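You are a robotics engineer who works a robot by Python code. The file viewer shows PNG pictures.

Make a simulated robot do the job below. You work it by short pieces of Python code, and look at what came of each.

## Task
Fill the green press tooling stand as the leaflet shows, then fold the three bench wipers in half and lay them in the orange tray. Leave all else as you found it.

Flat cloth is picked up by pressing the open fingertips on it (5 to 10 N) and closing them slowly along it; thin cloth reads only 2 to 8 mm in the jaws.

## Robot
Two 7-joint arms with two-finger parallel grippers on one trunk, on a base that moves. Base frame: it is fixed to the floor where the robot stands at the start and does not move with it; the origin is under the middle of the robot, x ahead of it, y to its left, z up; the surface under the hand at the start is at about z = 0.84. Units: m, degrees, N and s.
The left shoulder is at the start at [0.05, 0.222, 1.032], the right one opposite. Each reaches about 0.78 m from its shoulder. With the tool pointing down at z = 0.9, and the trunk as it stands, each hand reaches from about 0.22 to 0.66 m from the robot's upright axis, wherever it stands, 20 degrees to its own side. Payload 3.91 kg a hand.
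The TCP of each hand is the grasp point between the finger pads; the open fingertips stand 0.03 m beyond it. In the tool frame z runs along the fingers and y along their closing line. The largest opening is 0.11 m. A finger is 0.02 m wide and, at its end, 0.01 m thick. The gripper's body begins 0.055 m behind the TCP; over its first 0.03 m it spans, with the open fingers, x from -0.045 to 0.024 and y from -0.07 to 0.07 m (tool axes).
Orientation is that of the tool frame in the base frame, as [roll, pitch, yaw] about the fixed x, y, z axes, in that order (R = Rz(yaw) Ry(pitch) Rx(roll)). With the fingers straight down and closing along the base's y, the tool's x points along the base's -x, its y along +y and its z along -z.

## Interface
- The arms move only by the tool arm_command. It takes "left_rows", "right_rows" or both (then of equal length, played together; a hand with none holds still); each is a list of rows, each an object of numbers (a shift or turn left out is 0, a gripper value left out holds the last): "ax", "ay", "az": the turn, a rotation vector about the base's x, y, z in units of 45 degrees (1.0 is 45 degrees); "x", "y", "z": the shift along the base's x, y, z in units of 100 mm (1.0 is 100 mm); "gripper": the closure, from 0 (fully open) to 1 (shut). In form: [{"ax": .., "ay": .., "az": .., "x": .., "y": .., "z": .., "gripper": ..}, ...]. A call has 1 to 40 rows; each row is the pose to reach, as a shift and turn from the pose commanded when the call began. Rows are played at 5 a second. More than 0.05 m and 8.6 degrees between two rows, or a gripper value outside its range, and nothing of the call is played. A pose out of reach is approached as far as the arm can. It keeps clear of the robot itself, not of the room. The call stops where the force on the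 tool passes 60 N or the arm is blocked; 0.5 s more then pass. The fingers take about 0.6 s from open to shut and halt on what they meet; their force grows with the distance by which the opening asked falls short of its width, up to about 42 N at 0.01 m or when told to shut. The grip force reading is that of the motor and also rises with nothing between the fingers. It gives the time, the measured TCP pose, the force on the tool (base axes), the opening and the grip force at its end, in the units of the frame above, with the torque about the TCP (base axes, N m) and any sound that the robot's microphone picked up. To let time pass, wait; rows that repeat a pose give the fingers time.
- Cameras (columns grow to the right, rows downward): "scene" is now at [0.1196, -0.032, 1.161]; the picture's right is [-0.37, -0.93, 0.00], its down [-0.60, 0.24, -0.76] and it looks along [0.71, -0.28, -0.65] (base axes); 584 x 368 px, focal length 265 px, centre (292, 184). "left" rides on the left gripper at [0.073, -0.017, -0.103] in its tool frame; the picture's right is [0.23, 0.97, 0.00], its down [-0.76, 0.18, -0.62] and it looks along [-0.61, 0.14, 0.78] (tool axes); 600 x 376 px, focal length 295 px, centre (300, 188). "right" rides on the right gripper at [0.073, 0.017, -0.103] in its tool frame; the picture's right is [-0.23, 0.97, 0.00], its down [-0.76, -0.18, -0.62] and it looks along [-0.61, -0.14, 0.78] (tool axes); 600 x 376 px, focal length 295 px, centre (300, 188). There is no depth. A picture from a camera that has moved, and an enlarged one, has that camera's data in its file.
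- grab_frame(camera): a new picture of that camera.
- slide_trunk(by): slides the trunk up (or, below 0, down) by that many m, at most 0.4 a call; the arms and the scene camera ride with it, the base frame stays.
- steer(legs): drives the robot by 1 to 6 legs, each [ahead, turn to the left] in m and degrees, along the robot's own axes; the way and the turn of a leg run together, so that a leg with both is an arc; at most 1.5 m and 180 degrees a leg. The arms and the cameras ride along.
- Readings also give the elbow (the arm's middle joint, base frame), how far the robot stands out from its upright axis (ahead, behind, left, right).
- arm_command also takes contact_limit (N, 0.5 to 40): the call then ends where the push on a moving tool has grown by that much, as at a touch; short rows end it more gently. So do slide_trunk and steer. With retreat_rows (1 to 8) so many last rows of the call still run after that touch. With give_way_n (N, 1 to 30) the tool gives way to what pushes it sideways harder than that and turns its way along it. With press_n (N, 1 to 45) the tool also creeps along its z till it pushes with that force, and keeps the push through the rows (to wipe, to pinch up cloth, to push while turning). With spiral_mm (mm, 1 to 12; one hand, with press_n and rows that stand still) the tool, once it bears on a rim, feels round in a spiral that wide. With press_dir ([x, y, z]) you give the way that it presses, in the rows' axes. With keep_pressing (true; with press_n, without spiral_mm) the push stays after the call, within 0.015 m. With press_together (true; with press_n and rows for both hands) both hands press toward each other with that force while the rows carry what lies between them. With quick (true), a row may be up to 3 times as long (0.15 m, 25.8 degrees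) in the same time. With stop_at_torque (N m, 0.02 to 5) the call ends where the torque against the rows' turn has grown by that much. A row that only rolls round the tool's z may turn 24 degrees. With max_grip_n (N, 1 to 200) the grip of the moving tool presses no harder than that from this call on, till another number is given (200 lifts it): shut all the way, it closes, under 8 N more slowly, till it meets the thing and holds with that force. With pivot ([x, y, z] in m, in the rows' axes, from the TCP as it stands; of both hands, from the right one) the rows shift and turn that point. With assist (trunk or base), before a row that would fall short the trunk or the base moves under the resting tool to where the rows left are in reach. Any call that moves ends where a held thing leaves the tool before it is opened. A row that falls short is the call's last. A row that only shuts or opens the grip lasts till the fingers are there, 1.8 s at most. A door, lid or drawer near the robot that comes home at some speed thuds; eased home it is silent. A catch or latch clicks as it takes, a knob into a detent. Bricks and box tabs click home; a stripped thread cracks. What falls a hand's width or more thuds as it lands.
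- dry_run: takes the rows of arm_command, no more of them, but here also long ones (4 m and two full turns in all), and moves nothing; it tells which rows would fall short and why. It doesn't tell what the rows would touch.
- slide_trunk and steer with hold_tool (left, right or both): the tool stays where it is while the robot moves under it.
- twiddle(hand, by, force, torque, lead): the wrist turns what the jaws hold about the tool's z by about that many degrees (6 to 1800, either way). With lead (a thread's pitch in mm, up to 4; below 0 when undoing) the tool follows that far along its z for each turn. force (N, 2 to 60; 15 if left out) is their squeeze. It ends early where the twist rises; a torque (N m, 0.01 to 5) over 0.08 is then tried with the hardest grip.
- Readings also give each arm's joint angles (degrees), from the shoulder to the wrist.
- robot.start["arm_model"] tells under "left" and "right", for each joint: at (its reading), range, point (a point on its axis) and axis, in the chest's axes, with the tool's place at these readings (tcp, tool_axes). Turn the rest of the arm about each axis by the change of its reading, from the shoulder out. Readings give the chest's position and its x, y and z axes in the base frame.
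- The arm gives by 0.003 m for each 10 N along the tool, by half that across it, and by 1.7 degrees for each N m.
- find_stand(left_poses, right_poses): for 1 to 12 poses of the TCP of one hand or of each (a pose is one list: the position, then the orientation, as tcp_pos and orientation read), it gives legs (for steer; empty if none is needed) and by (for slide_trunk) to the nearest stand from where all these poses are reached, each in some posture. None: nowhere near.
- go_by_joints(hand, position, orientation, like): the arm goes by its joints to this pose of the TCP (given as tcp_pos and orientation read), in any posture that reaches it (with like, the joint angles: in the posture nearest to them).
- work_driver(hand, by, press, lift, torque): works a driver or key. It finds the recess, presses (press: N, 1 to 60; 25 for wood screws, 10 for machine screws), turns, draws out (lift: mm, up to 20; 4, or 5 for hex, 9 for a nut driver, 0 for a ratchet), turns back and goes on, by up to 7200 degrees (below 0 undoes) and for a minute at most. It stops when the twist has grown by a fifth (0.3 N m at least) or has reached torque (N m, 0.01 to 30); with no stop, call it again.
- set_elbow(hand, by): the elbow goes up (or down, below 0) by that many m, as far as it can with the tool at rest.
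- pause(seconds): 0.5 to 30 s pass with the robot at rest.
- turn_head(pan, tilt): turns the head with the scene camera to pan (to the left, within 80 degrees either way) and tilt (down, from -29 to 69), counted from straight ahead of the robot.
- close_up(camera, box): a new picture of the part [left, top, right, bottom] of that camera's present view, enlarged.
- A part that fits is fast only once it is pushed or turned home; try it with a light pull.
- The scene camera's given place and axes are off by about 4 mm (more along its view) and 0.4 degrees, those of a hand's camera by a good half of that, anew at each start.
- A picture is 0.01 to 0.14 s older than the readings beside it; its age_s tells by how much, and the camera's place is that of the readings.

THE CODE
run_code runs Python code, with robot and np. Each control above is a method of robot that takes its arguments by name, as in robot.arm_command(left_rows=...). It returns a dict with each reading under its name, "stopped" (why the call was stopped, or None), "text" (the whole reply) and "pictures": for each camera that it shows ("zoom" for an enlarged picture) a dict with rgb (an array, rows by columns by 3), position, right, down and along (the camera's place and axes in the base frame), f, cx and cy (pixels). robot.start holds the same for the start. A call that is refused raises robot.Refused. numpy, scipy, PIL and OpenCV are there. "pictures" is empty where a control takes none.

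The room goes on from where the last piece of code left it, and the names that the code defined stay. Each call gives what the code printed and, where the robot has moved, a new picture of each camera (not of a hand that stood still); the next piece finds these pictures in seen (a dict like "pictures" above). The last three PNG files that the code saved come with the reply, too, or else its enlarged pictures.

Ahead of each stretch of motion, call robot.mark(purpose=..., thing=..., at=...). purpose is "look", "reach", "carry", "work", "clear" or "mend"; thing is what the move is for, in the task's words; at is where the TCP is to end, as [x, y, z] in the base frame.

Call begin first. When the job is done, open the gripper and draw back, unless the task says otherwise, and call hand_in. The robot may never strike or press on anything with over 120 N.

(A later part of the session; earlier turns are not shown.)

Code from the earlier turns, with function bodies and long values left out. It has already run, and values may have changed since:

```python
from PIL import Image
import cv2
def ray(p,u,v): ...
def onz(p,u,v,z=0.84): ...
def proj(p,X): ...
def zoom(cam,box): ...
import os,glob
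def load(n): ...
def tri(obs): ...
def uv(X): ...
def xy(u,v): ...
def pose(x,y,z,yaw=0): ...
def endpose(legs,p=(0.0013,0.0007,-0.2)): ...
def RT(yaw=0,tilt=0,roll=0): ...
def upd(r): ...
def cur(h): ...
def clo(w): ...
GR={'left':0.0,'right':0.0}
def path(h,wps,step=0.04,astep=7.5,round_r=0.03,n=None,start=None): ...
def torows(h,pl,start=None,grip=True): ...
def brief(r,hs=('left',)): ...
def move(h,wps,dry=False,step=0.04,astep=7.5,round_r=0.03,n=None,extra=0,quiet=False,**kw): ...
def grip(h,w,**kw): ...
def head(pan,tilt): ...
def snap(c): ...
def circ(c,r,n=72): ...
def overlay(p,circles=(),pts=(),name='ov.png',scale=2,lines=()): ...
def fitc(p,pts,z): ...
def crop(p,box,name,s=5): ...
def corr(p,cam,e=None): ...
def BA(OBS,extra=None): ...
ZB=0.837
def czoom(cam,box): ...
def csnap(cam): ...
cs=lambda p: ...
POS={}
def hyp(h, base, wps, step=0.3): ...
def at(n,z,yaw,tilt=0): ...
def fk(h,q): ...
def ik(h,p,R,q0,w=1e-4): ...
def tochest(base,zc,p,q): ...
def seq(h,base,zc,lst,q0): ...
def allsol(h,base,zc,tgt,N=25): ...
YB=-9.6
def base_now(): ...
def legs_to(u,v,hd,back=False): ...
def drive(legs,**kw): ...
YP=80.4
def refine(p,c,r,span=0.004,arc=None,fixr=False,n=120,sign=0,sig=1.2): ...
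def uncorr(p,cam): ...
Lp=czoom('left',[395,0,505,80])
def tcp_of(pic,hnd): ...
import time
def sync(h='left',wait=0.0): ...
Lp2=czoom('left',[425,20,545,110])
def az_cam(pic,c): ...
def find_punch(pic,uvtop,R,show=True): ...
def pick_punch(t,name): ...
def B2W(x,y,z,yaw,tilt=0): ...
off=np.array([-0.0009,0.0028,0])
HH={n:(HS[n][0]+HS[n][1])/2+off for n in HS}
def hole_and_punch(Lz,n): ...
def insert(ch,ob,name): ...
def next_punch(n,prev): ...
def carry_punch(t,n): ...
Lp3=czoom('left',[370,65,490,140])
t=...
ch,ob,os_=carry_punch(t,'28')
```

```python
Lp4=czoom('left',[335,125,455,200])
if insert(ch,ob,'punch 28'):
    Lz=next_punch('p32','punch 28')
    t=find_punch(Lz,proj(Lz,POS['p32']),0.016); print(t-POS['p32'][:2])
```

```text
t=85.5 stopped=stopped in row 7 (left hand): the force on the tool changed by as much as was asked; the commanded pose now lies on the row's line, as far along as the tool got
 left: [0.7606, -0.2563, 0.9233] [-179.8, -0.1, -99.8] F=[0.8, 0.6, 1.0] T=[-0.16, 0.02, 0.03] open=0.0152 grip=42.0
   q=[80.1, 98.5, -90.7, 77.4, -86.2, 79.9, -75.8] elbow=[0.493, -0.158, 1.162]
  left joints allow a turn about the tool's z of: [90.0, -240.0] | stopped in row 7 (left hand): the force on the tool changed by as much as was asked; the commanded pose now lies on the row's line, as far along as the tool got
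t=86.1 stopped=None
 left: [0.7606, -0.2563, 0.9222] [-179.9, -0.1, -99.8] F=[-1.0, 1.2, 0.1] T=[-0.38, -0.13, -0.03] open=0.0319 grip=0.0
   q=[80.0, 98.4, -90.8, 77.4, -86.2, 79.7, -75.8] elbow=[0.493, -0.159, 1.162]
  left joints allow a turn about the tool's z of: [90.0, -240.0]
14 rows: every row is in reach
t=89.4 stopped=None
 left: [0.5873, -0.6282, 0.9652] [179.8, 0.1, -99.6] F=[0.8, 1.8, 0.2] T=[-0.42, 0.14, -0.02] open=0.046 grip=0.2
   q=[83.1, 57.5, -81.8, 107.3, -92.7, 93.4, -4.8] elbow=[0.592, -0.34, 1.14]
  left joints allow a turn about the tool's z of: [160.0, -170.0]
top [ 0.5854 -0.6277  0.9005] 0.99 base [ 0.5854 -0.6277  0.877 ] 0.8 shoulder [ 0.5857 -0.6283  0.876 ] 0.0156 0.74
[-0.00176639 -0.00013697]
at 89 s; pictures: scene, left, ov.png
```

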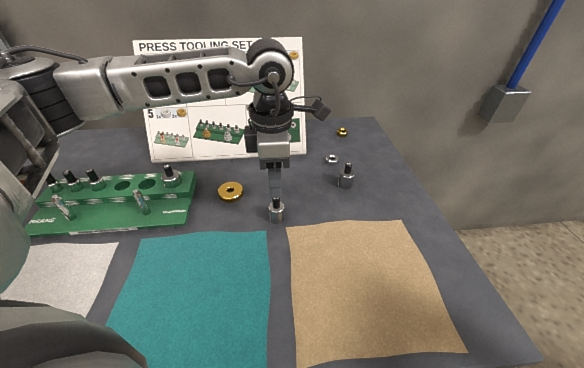

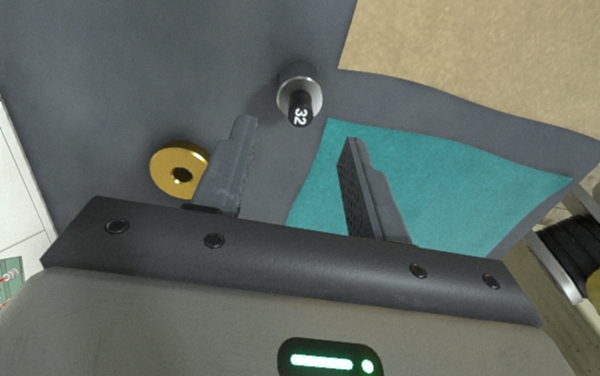

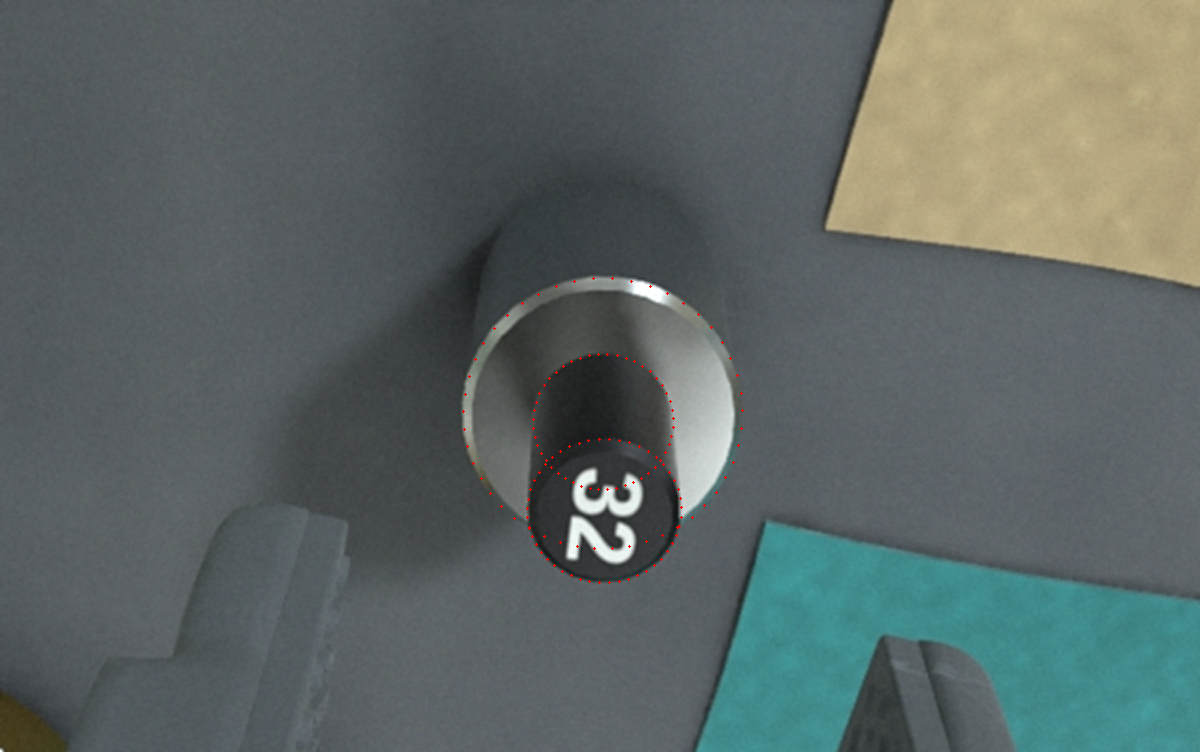

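```python
Lbr=czoom('left',[130,130,250,205])
ch,ob,os_=carry_punch(t,'32')
```

```text
t=91.1 stopped=None
 left: [0.5867, -0.6281, 0.9122] [179.8, -0.3, -99.6] F=[-0.4, 0.2, 0.1] T=[-0.07, -0.15, 0.19] open=0.0152 grip=41.9
   q=[78.4, 57.4, -86.0, 106.5, -97.4, 85.9, -5.1] elbow=[0.591, -0.339, 1.124]
  left joints allow a turn about the tool's z of: [160.0, -180.0]
14 rows: every row is in reach
t=95.1 stopped=None
 left: [0.7515, -0.3069, 0.9669] [-179.8, 0.2, -99.6] F=[-0.6, 0.1, -2.7] T=[-0.08, -0.19, -0.24] open=0.0152 grip=42.2
   q=[82.4, 96.7, -83.6, 84.9, -89.3, 88.8, -66.0] elbow=[0.5, -0.165, 1.162]
  left joints allow a turn about the tool's z of: [100.0, -230.0]
hole [ 0.751  -0.3052  0.867 ] 1.0 d [0.2 0.4 0. ] bottom [  0.3   0.5 -74. ] 1.0 shoulder [  0.   -0.4 -36. ] 0.94 tcp [ 0.7506 -0.3065  0.9669] [-179.8    0.2  -99.6]
at 95 s; pictures: scene, left, ov.png
```

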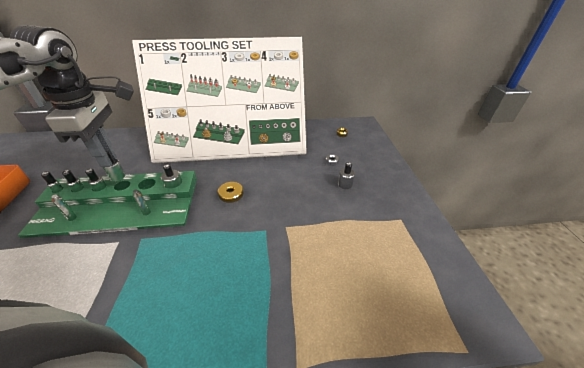

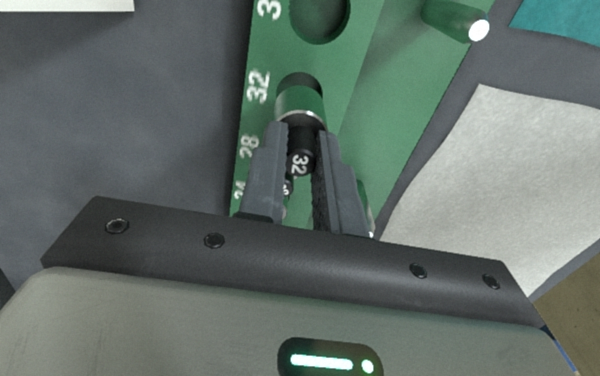

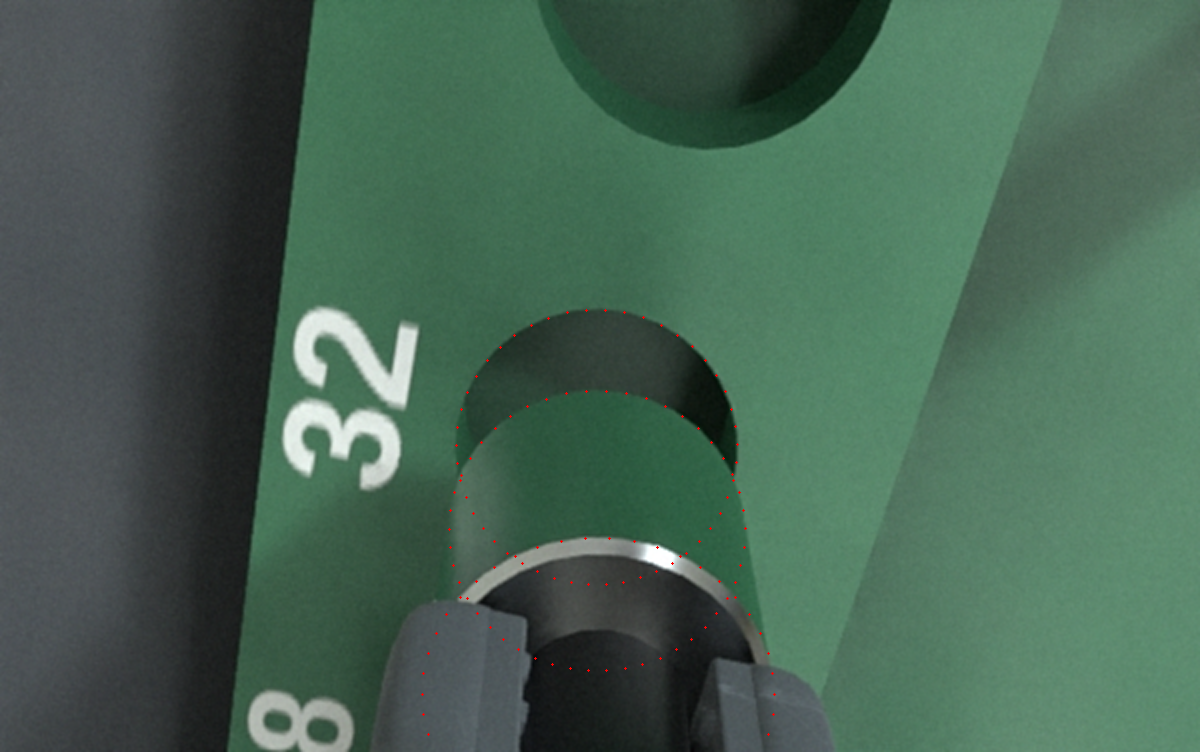

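```python
LpA1=czoom('left',[405,0,515,69])
if insert(ch,ob,'punch 32'):
    Lz=next_punch('p36','punch 32')
    t=find_punch(Lz,proj(Lz,POS['p36']),0.018); print(t-POS['p36'][:2])
```

```text
t=97.9 stopped=stopped in row 8 (left hand): the force on the tool changed by as much as was asked; the commanded pose now lies on the row's line, as far along as the tool got
 left: [0.7518, -0.3058, 0.9242] [-179.8, -0.3, -99.6] F=[0.4, 0.5, 0.3] T=[-0.02, 0.06, -0.15] open=0.0152 grip=42.5
   q=[78.0, 96.1, -87.7, 83.7, -87.4, 80.2, -66.7] elbow=[0.502, -0.167, 1.161]
  left joints allow a turn about the tool's z of: [100.0, -230.0] | stopped in row 8 (left hand): the force on the tool changed by as much as was asked; the commanded pose now lies on the row's line, as far along as the tool got
t=98.4 stopped=None
 left: [0.7518, -0.3056, 0.9231] [-179.9, -0.3, -99.6] F=[0.2, 0.8, 0.4] T=[-0.27, 0.06, -0.05] open=0.0319 grip=0.1
   q=[77.9, 96.0, -87.9, 83.7, -87.4, 80.0, -66.7] elbow=[0.502, -0.167, 1.161]
  left joints allow a turn about the tool's z of: [100.0, -230.0]
16 rows: every row is in reach
t=102.6 stopped=None
 left: [0.6514, -0.8148, 0.9653] [-179.9, 0.2, -99.5] F=[-0.1, 0.4, -0.6] T=[-0.17, 0.07, 0.03] open=0.0452 grip=0.2
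   q=[87.3, 16.3, -82.9, 44.2, -96.5, 92.6, -26.5] elbow=[0.548, -0.546, 1.145]
  left joints allow a turn about the tool's z of: [140.0, -200.0]
top [ 0.6488 -0.8151  0.9005] 0.99 base [ 0.6489 -0.8149  0.877 ] 0.74 shoulder [ 0.6492 -0.8155  0.876 ] 0.0175 0.65
[-0.00136357  0.00053438]
at 103 s; pictures: scene, left, ov.png
```

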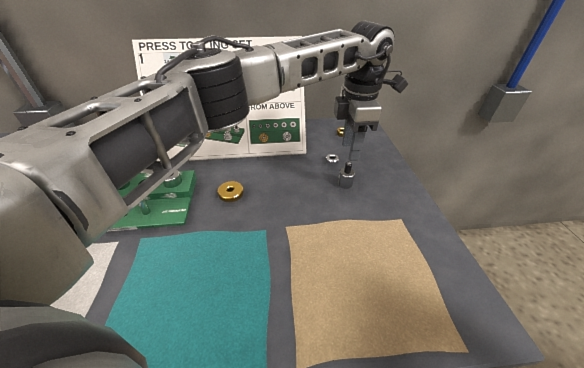

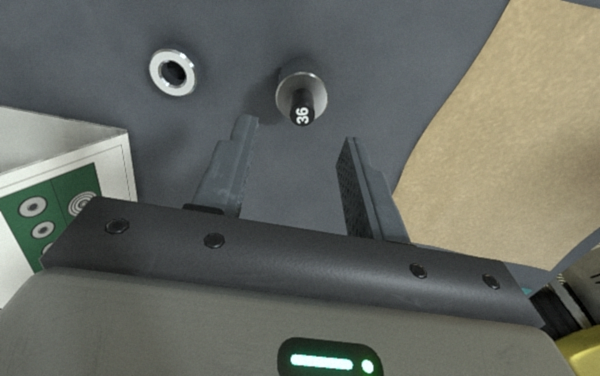

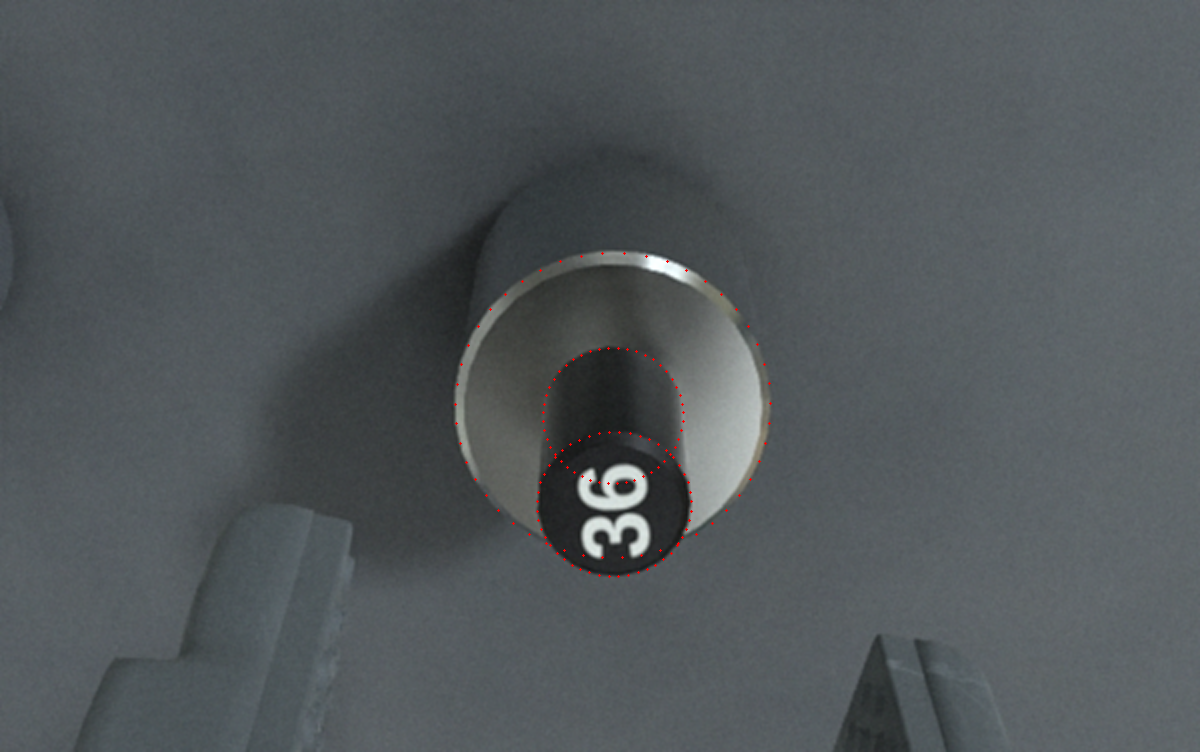

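```python
Las=czoom('left',[125,40,225,103]); Image.fromarray(Las['rgb']).save('alus.png')
ch,ob,os_=carry_punch(t,'36')
LpA2=czoom('left',[375,60,505,141]); Image.fromarray(LpA2['rgb']).save('pega2.png')
```

```text
t=104.4 stopped=None
 left: [0.6499, -0.8159, 0.9115] [-180.0, -0.3, -100.1] F=[1.0, 0.4, 0.7] T=[-0.26, 0.24, 0.02] open=0.0152 grip=41.9
   q=[82.2, 15.8, -84.0, 43.0, -97.8, 86.9, -27.6] elbow=[0.545, -0.547, 1.119]
  left joints allow a turn about the tool's z of: [140.0, -200.0]
17 rows: every row is in reach
t=108.4 stopped=None
 left: [0.743, -0.3592, 0.9658] [179.9, 0.0, -99.5] F=[0.6, 0.0, -3.4] T=[-0.11, 0.17, -0.04] open=0.0152 grip=41.7
   q=[78.8, 92.2, -79.3, 88.9, -89.5, 89.5, -57.4] elbow=[0.516, -0.181, 1.158]
  left joints allow a turn about the tool's z of: [110.0, -230.0]
hole [ 0.7419 -0.3587  0.867 ] 0.97 d [0.2 0.2 0. ] bottom [ -0.3   0.7 -74. ] 0.98 shoulder [ -0.1   0.1 -36. ] 1.0 tcp [ 0.742  -0.359   0.9657] [179.9   0.  -99.5]
at 108 s; pictures: scene, left, alus.png, ov.png, pega2.png
```

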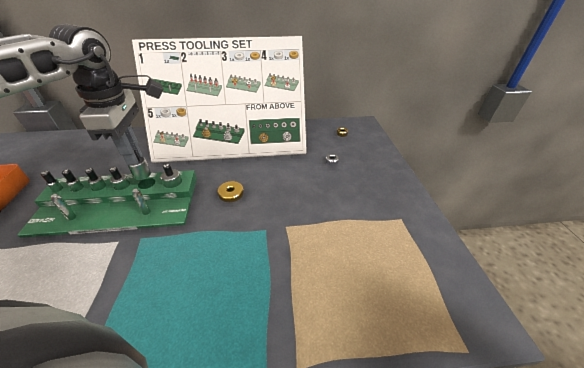

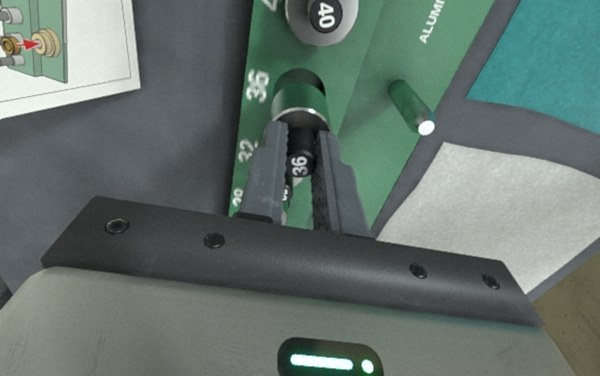

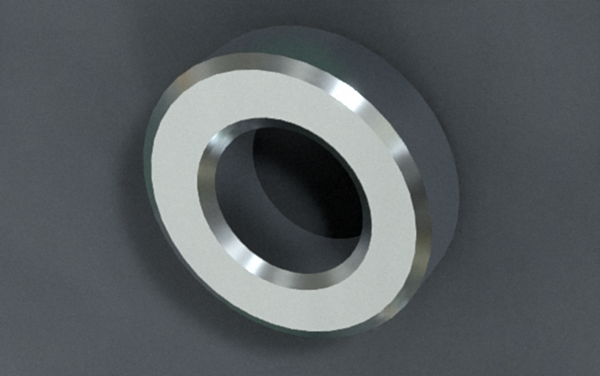

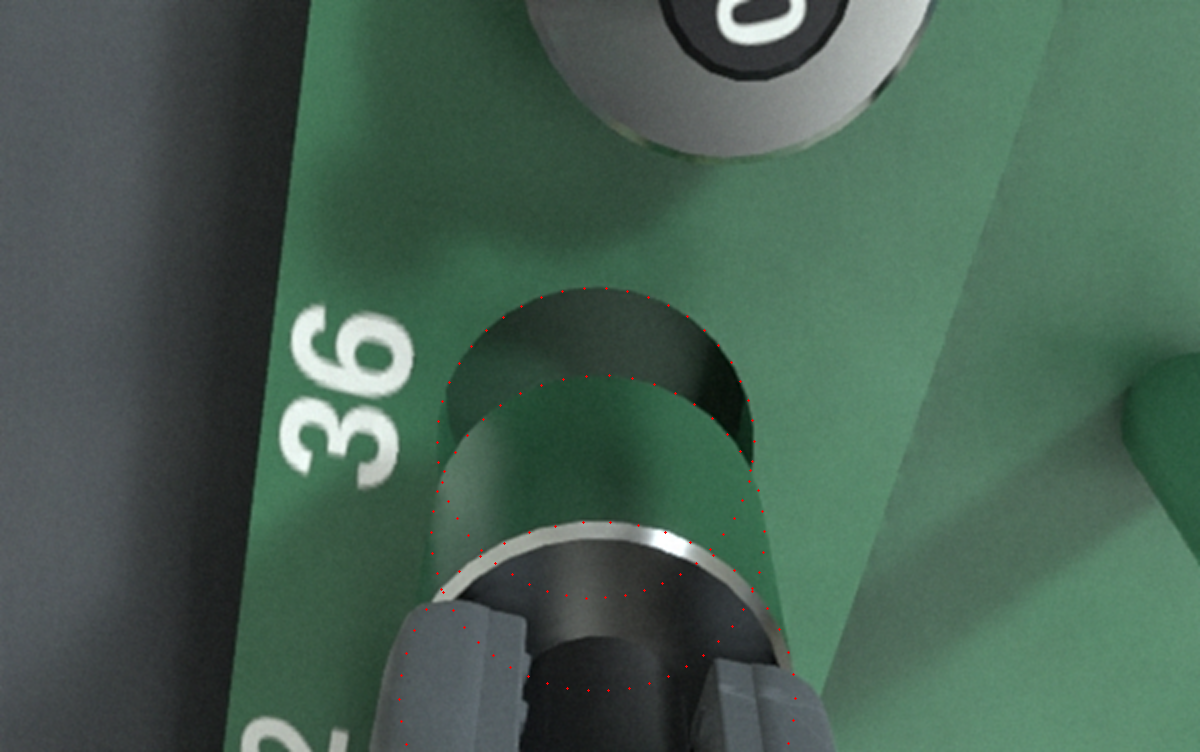

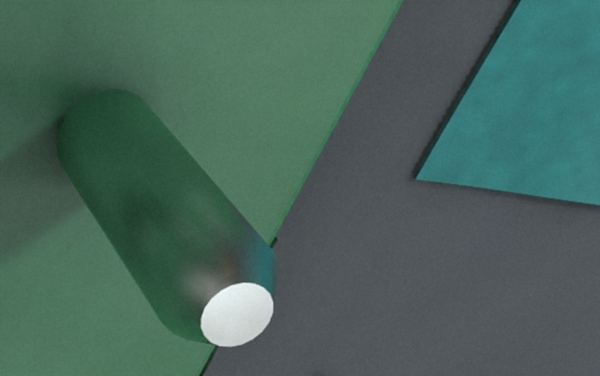

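```python
ok=insert(ch,ob,'punch 36'); print(ok)
def blob(p,guess):
    g=p['rgb'].astype(float).min(2); u0,v0=map(int,guess)
    m=(g>0.8*g[v0,u0]).astype(np.uint8); n,lab,st,cen=cv2.connectedComponentsWithStats(m); return cen[lab[v0,u0]]+0.5
obsB=[]
for p_ in (Lp,Lp2,Lp3,Lp4):
    g=proj(p_,[0.6915,-0.2135,0.912]); b=blob(p_,g); obsB.append((p_,*b))
X,e=tri(obsB); print('pegB',X.round(4),uv(X),e); PEGB=X
obsA=[]
for p_ in (LpA1,LpA2):
    g=proj(p_,[0.6668,-0.362,0.912]); b=blob(p_,g); obsA.append((p_,*b)); print(onz(p_,*b,X[2]).round(4))
X,e=tri(obsA); print('pegA',X.round(4),uv(X),e)
for z in (0.849,0.851,0.853):
    print(z,'in-chamfer',fitc(Las,[(197,178),(215,132),(258,118),(320,143),(371,215),(360,268),(308,290),(240,262)],z),'top',fitc(Las,[(151,165),(185,88),(243,70),(340,108),(416,230),(385,308),(320,331),(215,285)],z))
print('outer',fitc(Las,[(170,83),(245,54),(350,92),(415,165),(431,235)],0.8495),'bottom',fitc(Las,[(290,26),(370,58),(435,125),(459,195)],0.8385))
print('bore top',fitc(Las,[(215,175),(232,215),(270,258),(318,273),(352,258)],0.8495),'bore bottom',fitc(Las,[(252,150),(268,192),(300,224),(340,238)],0.8385))
```

```text
t=111.2 stopped=stopped in row 7 (left hand): the force on the tool changed by as much as was asked; the commanded pose now lies on the row's line, as far along as the tool got
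 left: [0.7435, -0.3595, 0.9235] [-179.8, -0.2, -99.5] F=[0.7, 0.2, -2.4] T=[0.04, -0.05, -0.02] open=0.0152 grip=41.5
   q=[74.1, 91.7, -82.6, 88.3, -89.2, 81.3, -57.5] elbow=[0.518, -0.183, 1.156]
  left joints allow a turn about the tool's z of: [110.0, -230.0] | stopped in row 7 (left hand): the force on the tool changed by as much as was asked; the commanded pose now lies on the row's line, as far along as the tool got
True
pegB [ 0.6942 -0.2172  0.9206] [ 0.721 -0.098] [array([ 20.5, -17.7]), array([-41.6,   3.1]), array([ 9.2, -0. ]), array([ 0.1, 12. ])]
[ 0.6709 -0.3625  0.9206]
[ 0.6703 -0.3653  0.9206]
pegA [ 0.6661 -0.3612  0.9121] [ 0.717 -0.245] [array([1.1, 0.3]), array([-0.7, -0.3])]
0.849 in-chamfer (array([ 0.74484544, -0.81658837,  0.849     ]), np.float64(0.010387027481522582), np.float64(0.0004924756136065883)) top (array([ 0.74479353, -0.81667933,  0.849     ]), np.float64(0.015665978004302878), np.float64(0.0005955664552220845))
0.851 in-chamfer (array([ 0.74403929, -0.81728135,  0.851     ]), np.float64(0.01029361042303583), np.float64(0.0004880464710442251)) top (array([ 0.74398784, -0.81737149,  0.851     ]), np.float64(0.01552508402994759), np.float64(0.0005902101521961592))
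0.853 in-chamfer (array([ 0.74323313, -0.81797433,  0.853     ]), np.float64(0.010200193364548462), np.float64(0.00048361732849311855)) top (array([ 0.74318216, -0.81806365,  0.853     ]), np.float64(0.015384190055590677), np.float64(0.0005848538491686449))
outer (array([ 0.74433721, -0.81686285,  0.8495    ]), np.float64(0.01745247189264748), np.float64(0.00016946041883109456)) bottom (array([ 0.74498796, -0.81623273,  0.8385    ]), np.float64(0.018723753570657902), np.float64(7.948612967906624e-05))
bore top (array([ 0.74288166, -0.81835454,  0.8495    ]), np.float64(0.009377830839273746), np.float64(0.00039615033780500755)) bore bottom (array([ 0.74231481, -0.81885132,  0.8385    ]), np.float64(0.009488782972717704), np.float64(3.492270413544933e-05))
at 111 s; pictures: scene, left
```

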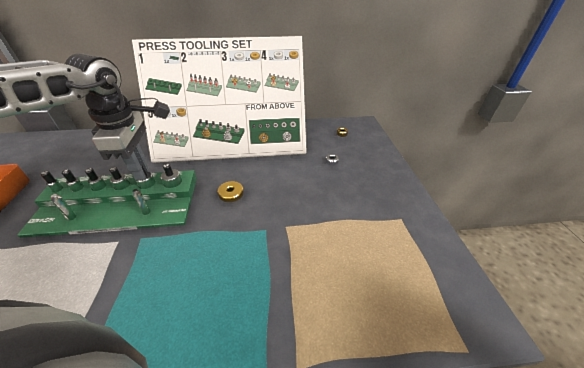

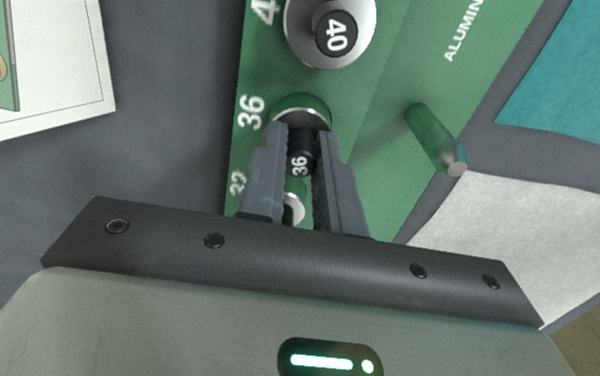

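```python
X,e=tri([obsB[0],obsB[2],obsB[3]]); print('pegB',X.round(4),uv(X),e); PEGB=X
PEGA=tri(obsA)[0]
YR=170.4
def ring_model(c,R,zb=ZB,H=0.014,rb=0.0085,ch=0.0015):
    return [([c[0],c[1],zb+H],R-ch),([c[0],c[1],zb+H],rb+ch),([c[0],c[1],zb+H-ch],R),([c[0],c[1],zb+ch],R),([c[0],c[1],zb+H-ch],rb)]
overlay(Las,ring_model([0.7440,-0.8173],0.017),name='ov2.png')
sync(); p,q=cur('left'); t=POS['brL'][:2]
robot.mark(purpose='clear',thing='punch 36',at=[p[0],p[1],0.975])
grip('left',0.032); sync()
w=[([p[0],p[1],0.975],RT(YP+5),0.032),([*t,0.975],RT(YP+55),0.08),([*t,0.93],RT(YP+65),0.08)]
rr=move('left',w,dry=True,astep=8.2)
if 'every row' in rr['text']:
    robot.mark(purpose='reach',thing='large brass ring',at=[*t,0.87])
    r=move('left',w,round_r=0.02,astep=8.2)
    Lz=czoom('left',[200,20,400,146])
    overlay(Lz,ring_model(t,0.028))
```

```text
pegB [ 0.6916 -0.2136  0.9132] [ 0.718 -0.095] [array([1.7, 0.6]), array([-0.3, -0.2]), array([-1. , -0.3])]
t=111.9 stopped=None
 left: [0.7431, -0.3598, 0.9231] [179.7, 0.1, -99.5] F=[-0.8, 0.8, 1.0] T=[-0.05, -0.2, -0.03] open=0.0319 grip=0.1
   q=[74.0, 91.3, -82.5, 88.0, -89.2, 81.8, -57.4] elbow=[0.519, -0.184, 1.155]
  left joints allow a turn about the tool's z of: [110.0, -230.0]
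10 rows: every row is in reach
t=114.3 stopped=None
 left: [0.6892, -0.5414, 0.9298] [-180.0, -0.1, -34.7] F=[-0.3, 0.6, 0.9] T=[-0.12, -0.14, -0.13] open=0.0787 grip=0.1
   q=[74.5, 69.8, -77.5, 95.5, -95.5, 88.3, 35.9] elbow=[0.574, -0.276, 1.13]
  left joints allow a turn about the tool's z of: [200.0, -130.0]
at 114 s; pictures: scene, left, ov2.png, ov.png
```

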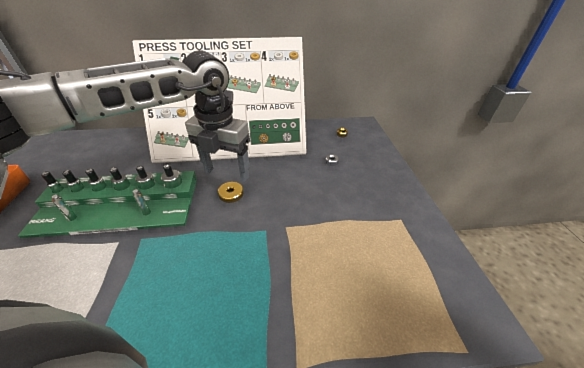

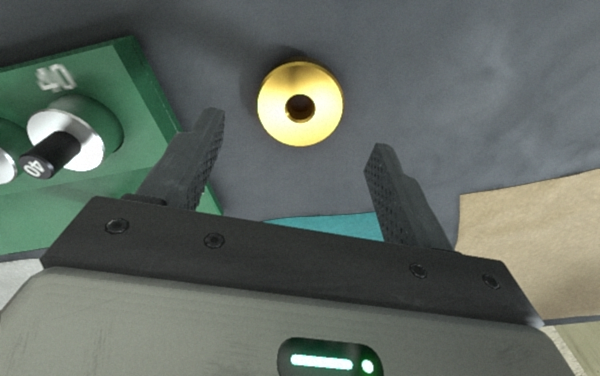

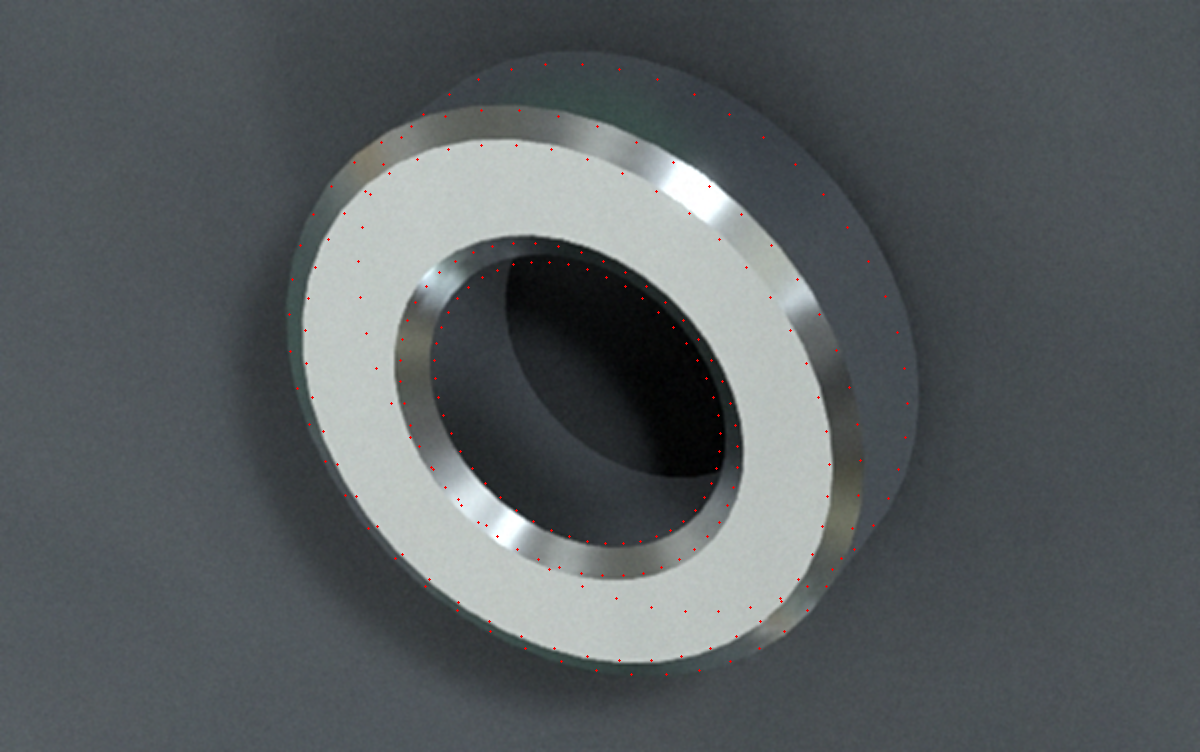

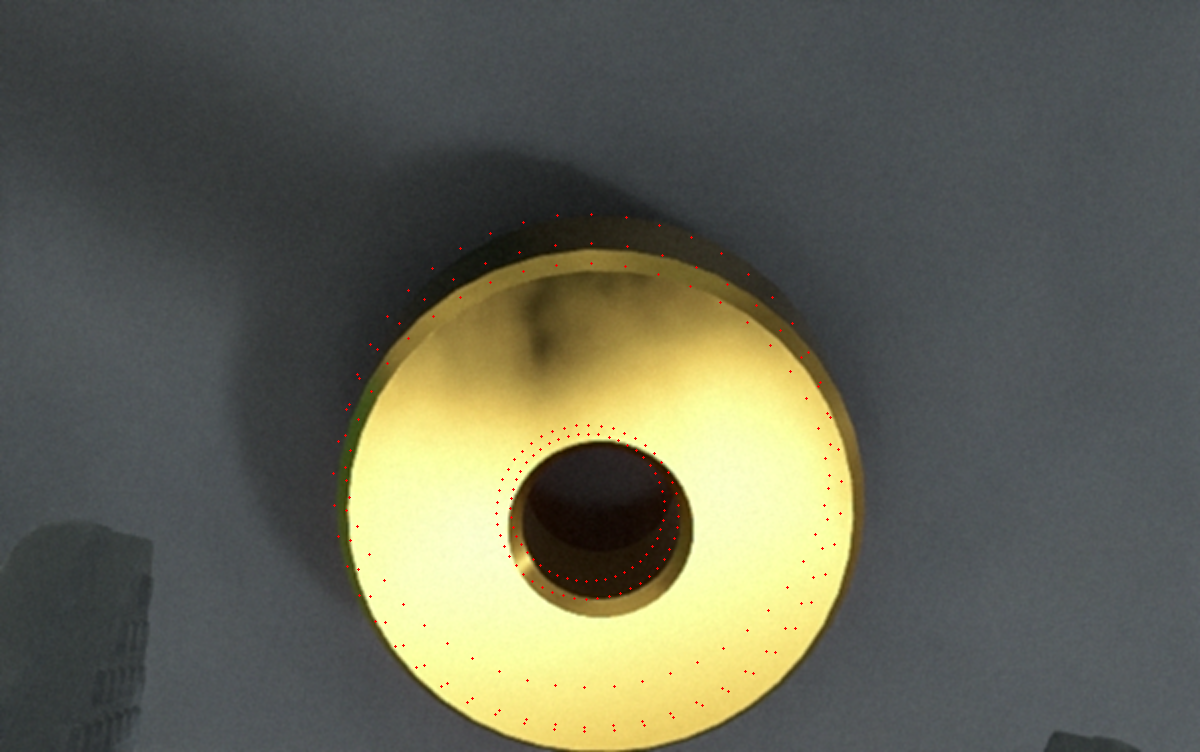

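```python
HR=0.015
def find_ring(pic,g,R,z=ZB+0.015,show=True,span=0.004):
    c1,r1,f1=refine(pic,[g[0],g[1],z],0.0102,span=span,sign=1)
    c1,r1,f1=refine(pic,c1,0.0102,span=0.001,sign=1)
    c2,r2,f2=refine(pic,c1,R-0.0015,span=0.002,sign=-1)
    print('bore',c1.round(4),round(r1,4),round(f1,2),'top face',c2.round(4),round(r2,4),round(f2,2))
    if show: overlay(pic,ring_model(c1,R,zb=z-0.015,H=0.015,rb=0.0087))
    return c1,c2
c1,c2=find_ring(Lz,onz(Lz,300,264,0.852),0.0285)
d1,d2=find_ring(Lbr,c1,0.0285,show=False)
X,e=tri([(Lz,*proj(Lz,c1)),(Lbr,*proj(Lbr,d1))]); print(X,e)
```

```text
bore [ 0.6864 -0.5417  0.852 ] 0.0102 1.0 top face [ 0.6864 -0.5417  0.852 ] 0.0277 0.84
bore [ 0.6882 -0.5406  0.852 ] 0.0088 0.88 top face [ 0.6882 -0.5404  0.852 ] 0.0291 0.68
[ 0.68728417 -0.54209397  0.85401739] [array([ 0.1, -0.2]), array([0.2, 0.2])]
at 114 s; pictures: ov.png
```

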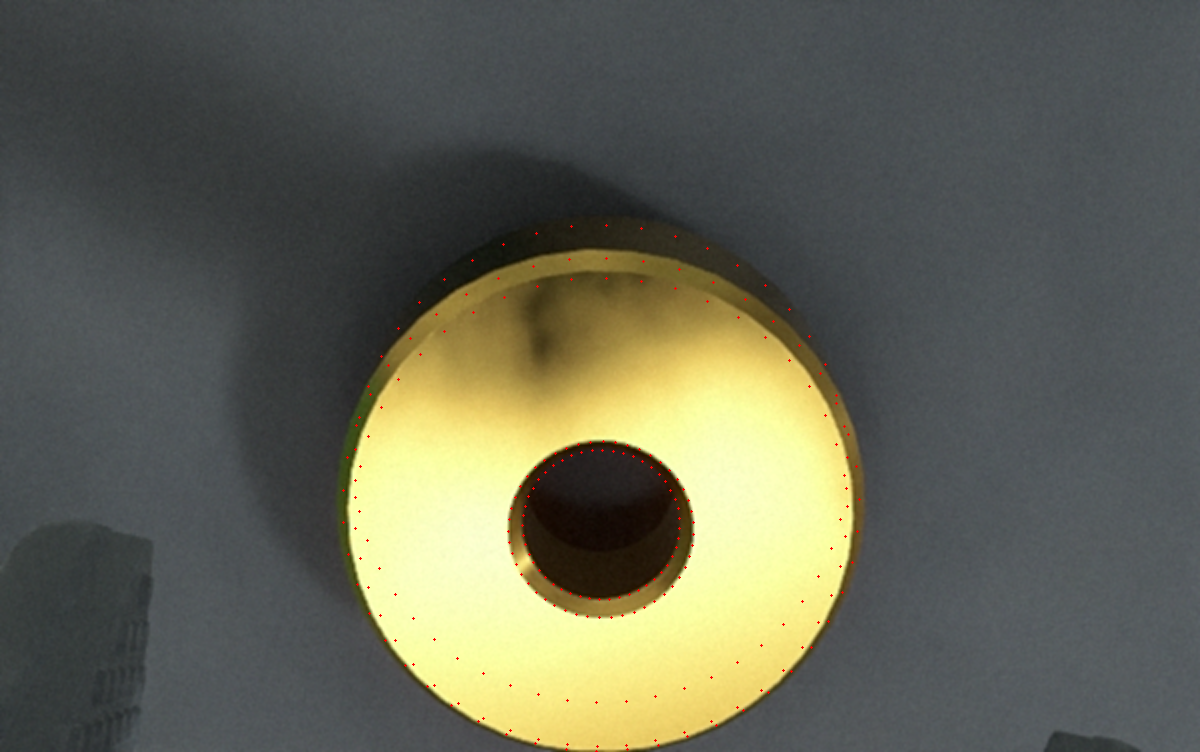

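```python
def pick_ring(t,R,name,q=None,z=0.870):
    sync(); q=cur('left')[1] if q is None else q
    robot.mark(purpose='reach',thing=name,at=[*t,z])
    move('left',[([*t,z+0.035],q,2*R+0.018),([*t,z],q,2*R+0.016)],step=0.022,round_r=0.008,quiet=True)
    return grip('left',0.0)
def to_peg(peg,name,via=(),zend=0.89,yaw=None):
    sync(); p,q=cur('left'); yaw=YR if yaw is None else yaw
    w=[([p[0],p[1],0.99],q)]+list(via)+[([peg[0],peg[1],0.99],RT(yaw)),([peg[0],peg[1],0.962],RT(yaw))]
    rr=move('left',w,dry=True,astep=8.2)
    if 'every row' not in rr['text']: return None
    robot.mark(purpose='carry',thing=name,at=[peg[0],peg[1],zend])
    move('left',w,round_r=0.025,astep=8.2); time.sleep(0.2)
    return czoom('left',[205,45,395,175])
r=pick_ring([0.6868,-0.5419],0.029,'large brass ring',RT(YP+70))
if r['left_opening']>0.05:
    Lz=to_peg(PEGB,'large brass ring',zend=0.878)
    pp,qq=tcp_of(Lz,'left')
    c1,c2=find_ring(Lz,pp,0.029,z=pp[2]-0.017,show=False); print('ring off',((c1-pp)*1000).round(1),pp)
    overlay(Lz,[(c1,0.0102),([*PEGB[:2],0.845],0.0075),(PEGB,0.0046)])
```

```text
t=116.3 stopped=None
 left: [0.6882, -0.5415, 0.8702] [-179.8, 0.1, -29.6] F=[0.0, 1.4, 1.0] T=[-0.33, 0.05, 0.07] open=0.0574 grip=42.3
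   q=[68.0, 68.0, -79.9, 92.9, -98.8, 80.3, 40.7] elbow=[0.574, -0.282, 1.113]
  left joints allow a turn about the tool's z of: [210.0, -130.0]
13 rows: every row is in reach
t=119.3 stopped=stopped in row 13 (left hand): the held thing left the tool; the commanded pose is now the measured one
 left: [0.6936, -0.213, 0.9622] [180.0, -0.2, -9.9] F=[1.6, 0.6, 0.6] T=[-0.32, 0.15, 0.04] open=0.0 grip=32.1
   q=[80.3, 114.7, -86.3, 93.4, -86.3, 84.5, 14.2] elbow=[0.423, -0.114, 1.178]
  left joints allow a turn about the tool's z of: [180.0, -160.0] | stopped in row 13 (left hand): the held thing left the tool; the commanded pose is now the measured one
bore [ 0.6929 -0.212   0.9452] 0.0097 0.85 top face [ 0.691  -0.2125  0.9452] 0.0287 0.49
ring off [  0.9   1.6 -17. ] [ 0.69207017 -0.2135337   0.96217282]
at 119 s; pictures: scene, left, ov.png
```

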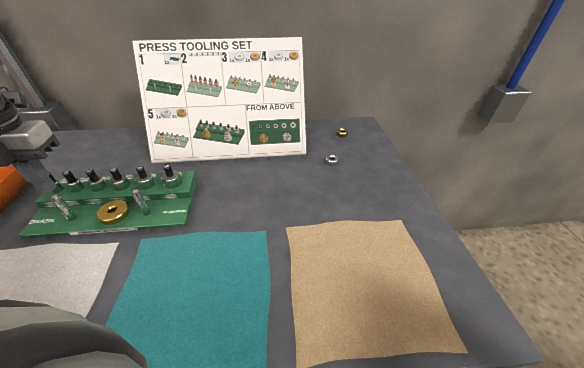

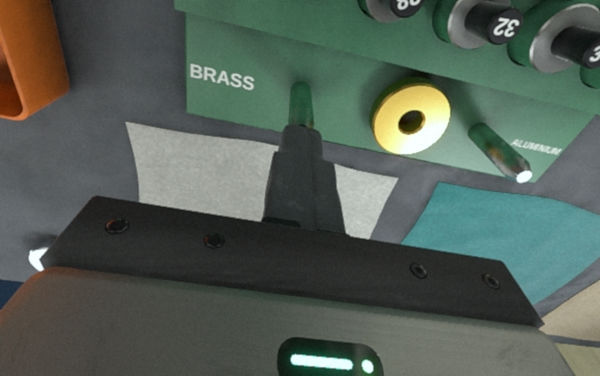

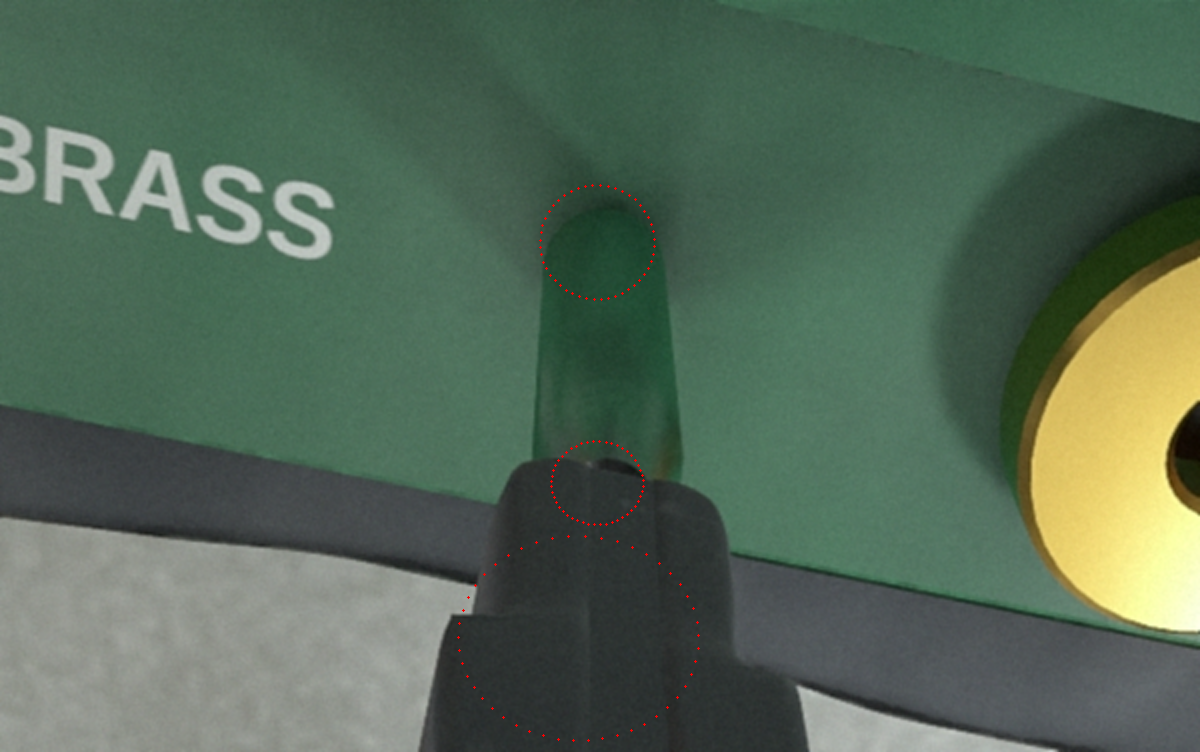

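```python
fs=sorted(f for f in os.listdir('pics') if f.endswith('.png')); print(fs[-14:])
lf=[f[:-4] for f in fs if 'left' in f]
for n in lf[-5:]:
    d=corr(load(n),'left'); print(n,tcp_of(d,'left')[0].round(4))
Sx=czoom('scene',[20,155,210,245])
Image.fromarray(Sx['rgb']).save('sx.png')
```

```text
['228_right.png', '228_scene.png', '229_left.png', '231_left.png', '234_zoom.png', '235_left.png', '235_right.png', '235_scene.png', '236_left.png', '239_left.png', '242_zoom.png', '243_left.png', '243_right.png', '243_scene.png']
231_left [ 0.7422 -0.3594  0.9231]
235_left [ 0.6877 -0.5417  0.9297]
236_left [ 0.6877 -0.5417  0.9297]
239_left [ 0.6866 -0.5419  0.8702]
243_left [ 0.6921 -0.2135  0.9622]
at 119 s; pictures: sx.png
```

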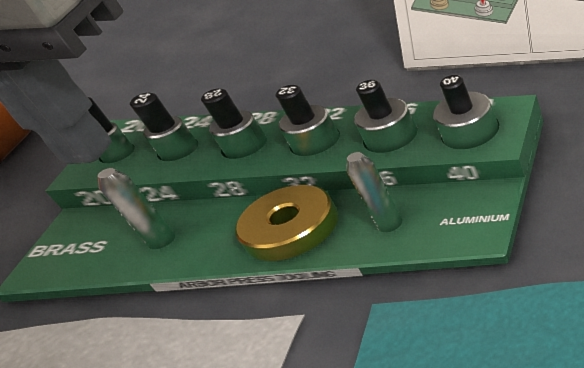

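```python
g=corr(load('239_left'),'left'); gp,gq=tcp_of(g,'left')
gc=crop(g,[190,70,410,210],'tmp.png',5)
tips=[gp+gq.apply([sx,sy*0.0287,0.03]) for sx in(-.01,.01) for sy in(-1,1)]
overlay(gc,ring_model([0.6868,-0.5419],0.029,zb=0.837,H=0.016),tips,scale=1,name='ov.png')
os.remove('tmp.png')
Lf=czoom('left',[340,60,540,186]); Image.fromarray(Lf['rgb']).save('lf.png')
print(r['text'])
```

```text
clock: 116.3
left_tcp_pos: [0.6882, -0.5415, 0.8702]
left_orientation: [-179.8, 0.1, -29.6]
left_contact_force: [0.0, 1.4, 1.0]
left_mean force: [-0.11, 1.29, 1.16]
left_ft_torque: [-0.33, 0.05, 0.07]
left_opening: 0.0574
left_grasp_force: 42.3
left_joint angles: [68.0, 68.0, -79.9, 92.9, -98.8, 80.3, 40.7]
left_elbow: [0.574, -0.282, 1.113]
right_tcp_pos: [0.1072, -0.9977, 1.0412]
right_orientation: [-179.9, 0.1, 134.5]
right_contact_force: [-0.3, -0.3, 0.9]
right_mean force: [-0.24, -0.26, 0.88]
right_ft_torque: [0.07, 0.19, -0.09]
right_opening: 0.1098
right_grasp_force: 0.2
right_joint angles: [-15.4, 118.3, 15.5, 118.3, 113.5, -75.9, 33.1]
right_elbow: [-0.164, -0.919, 1.293]
left joints allow a turn about the tool's z of: [210.0, -130.0]
trunk travel left (down, up): [-0.398, 0.084]
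robot x, y, heading: [0.1038, -0.5045, -45.4]
stands out: [0.53, 0.29, 0.55, 0.56]
chest position: [0.1042, -0.5043, 1.158]
chest axes: [[0.7017, -0.7125, 0.0], [0.7125, 0.7017, 0.0], [0.0, 0.0, 1.0]]
head pan, tilt: [30.0, 41.9]
at 119 s; pictures: ov.png, lf.png
```

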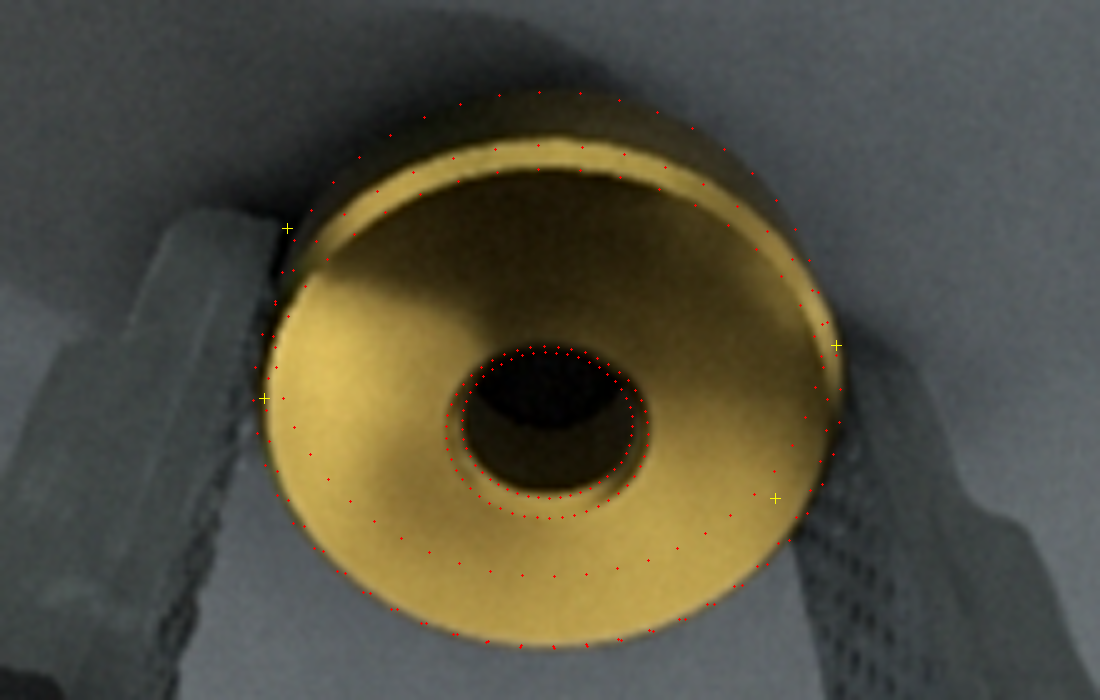

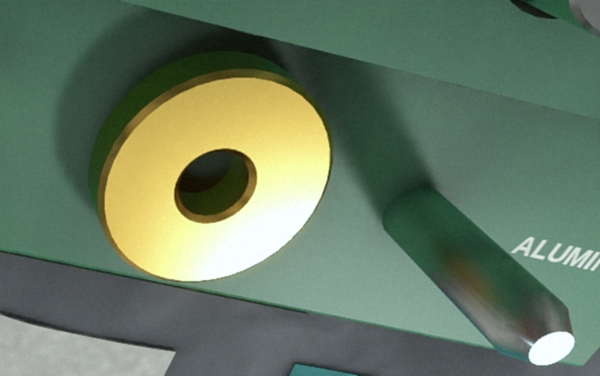

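```python
for z in (0.863,0.865,0.867):
    c1,c2=find_ring(Lf,onz(Lf,216,186,z),0.029,z=z,show=False,span=0.002); print(uv(c1))
s1,s2=find_ring(Sx,onz(Sx,284,215,0.865),0.029,z=0.865,show=False,span=0.002); print(uv(s1+off))
for u_,v_ in ((135,3),(430,72),(595,118)): print('block foot',uv(onz(Lf,u_,v_,0.867)))
print('pegA',uv(PEGA),onz(Lf,551,348,0.913),PEGA)
for z in (0.845,0.847,0.849,0.851): print(z,fitc(Lf,[(385,222),(393,197),(412,185),(432,187)],z)[0], fitc(Lz,[(273,125),(283,110),(303,103),(322,108)],z)[0])
```

```text
bore [ 0.6758 -0.2996  0.863 ] 0.0102 1.0 top face [ 0.6758 -0.2996  0.863 ] 0.0278 0.97
[ 0.716 -0.183]
bore [ 0.6767 -0.2987  0.865 ] 0.0101 1.0 top face [ 0.6767 -0.2987  0.865 ] 0.0275 0.97
[ 0.717 -0.182]
bore [ 0.6776 -0.2979  0.867 ] 0.01 1.0 top face [ 0.6776 -0.2978  0.867 ] 0.0272 0.97
[ 0.718 -0.181]
bore [ 0.6776 -0.3007  0.865 ] 0.0086 0.72 top face [ 0.6785 -0.3004  0.865 ] 0.0285 0.52
[ 0.717 -0.181]
block foot [ 0.754 -0.144]
block foot [ 0.755 -0.216]
block foot [ 0.754 -0.26 ]
pegA [ 0.717 -0.245] [ 0.66537749 -0.36232567  0.913     ] [ 0.66612945 -0.36123676  0.91209837]
0.845 [ 0.66437131 -0.36424877  0.845     ] [ 0.68789206 -0.2152691   0.845     ]
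0.847 [ 0.66532303 -0.3628617   0.847     ] [ 0.68863348 -0.21521399  0.847     ]
0.849 [ 0.66627475 -0.36147462  0.849     ] [ 0.68937491 -0.21515889  0.849     ]
0.851 [ 0.66722647 -0.36008755  0.851     ] [ 0.69011634 -0.21510379  0.851     ]
at 119 s; pictures: none, as the robot has not moved
```

```python
t=np.array([0.6767,-0.2987]); q=RT(152+YB)
sync(); GR['left']=1.0; p,_=cur('left')
robot.mark(purpose='mend',thing='large brass ring',at=[*t,0.88])
r=move('left',[([*t,0.965],q,0.072),([*t,0.925],q,0.072)],step=0.025,round_r=0.01)
time.sleep(0.2)
Lz=czoom('left',[190,30,410,168]); c1,c2=find_ring(Lz,t,0.029,z=0.865,span=0.002)
```

```text
t=121.1 stopped=None
 left: [0.6778, -0.2986, 0.9247] [-179.8, -0.1, -37.7] F=[0.2, 0.8, -0.4] T=[-0.24, 0.05, -0.07] open=0.0726 grip=0.0
   q=[78.3, 108.5, -90.1, 104.3, -89.4, 78.1, 3.5] elbow=[0.451, -0.1289, 1.173]
  left joints allow a turn about the tool's z of: [170.0, -160.0]
bore [ 0.6771 -0.298   0.865 ] 0.0102 1.0 top face [ 0.6771 -0.298   0.865 ] 0.0275 0.82
at 121 s; pictures: scene, left, ov.png
```

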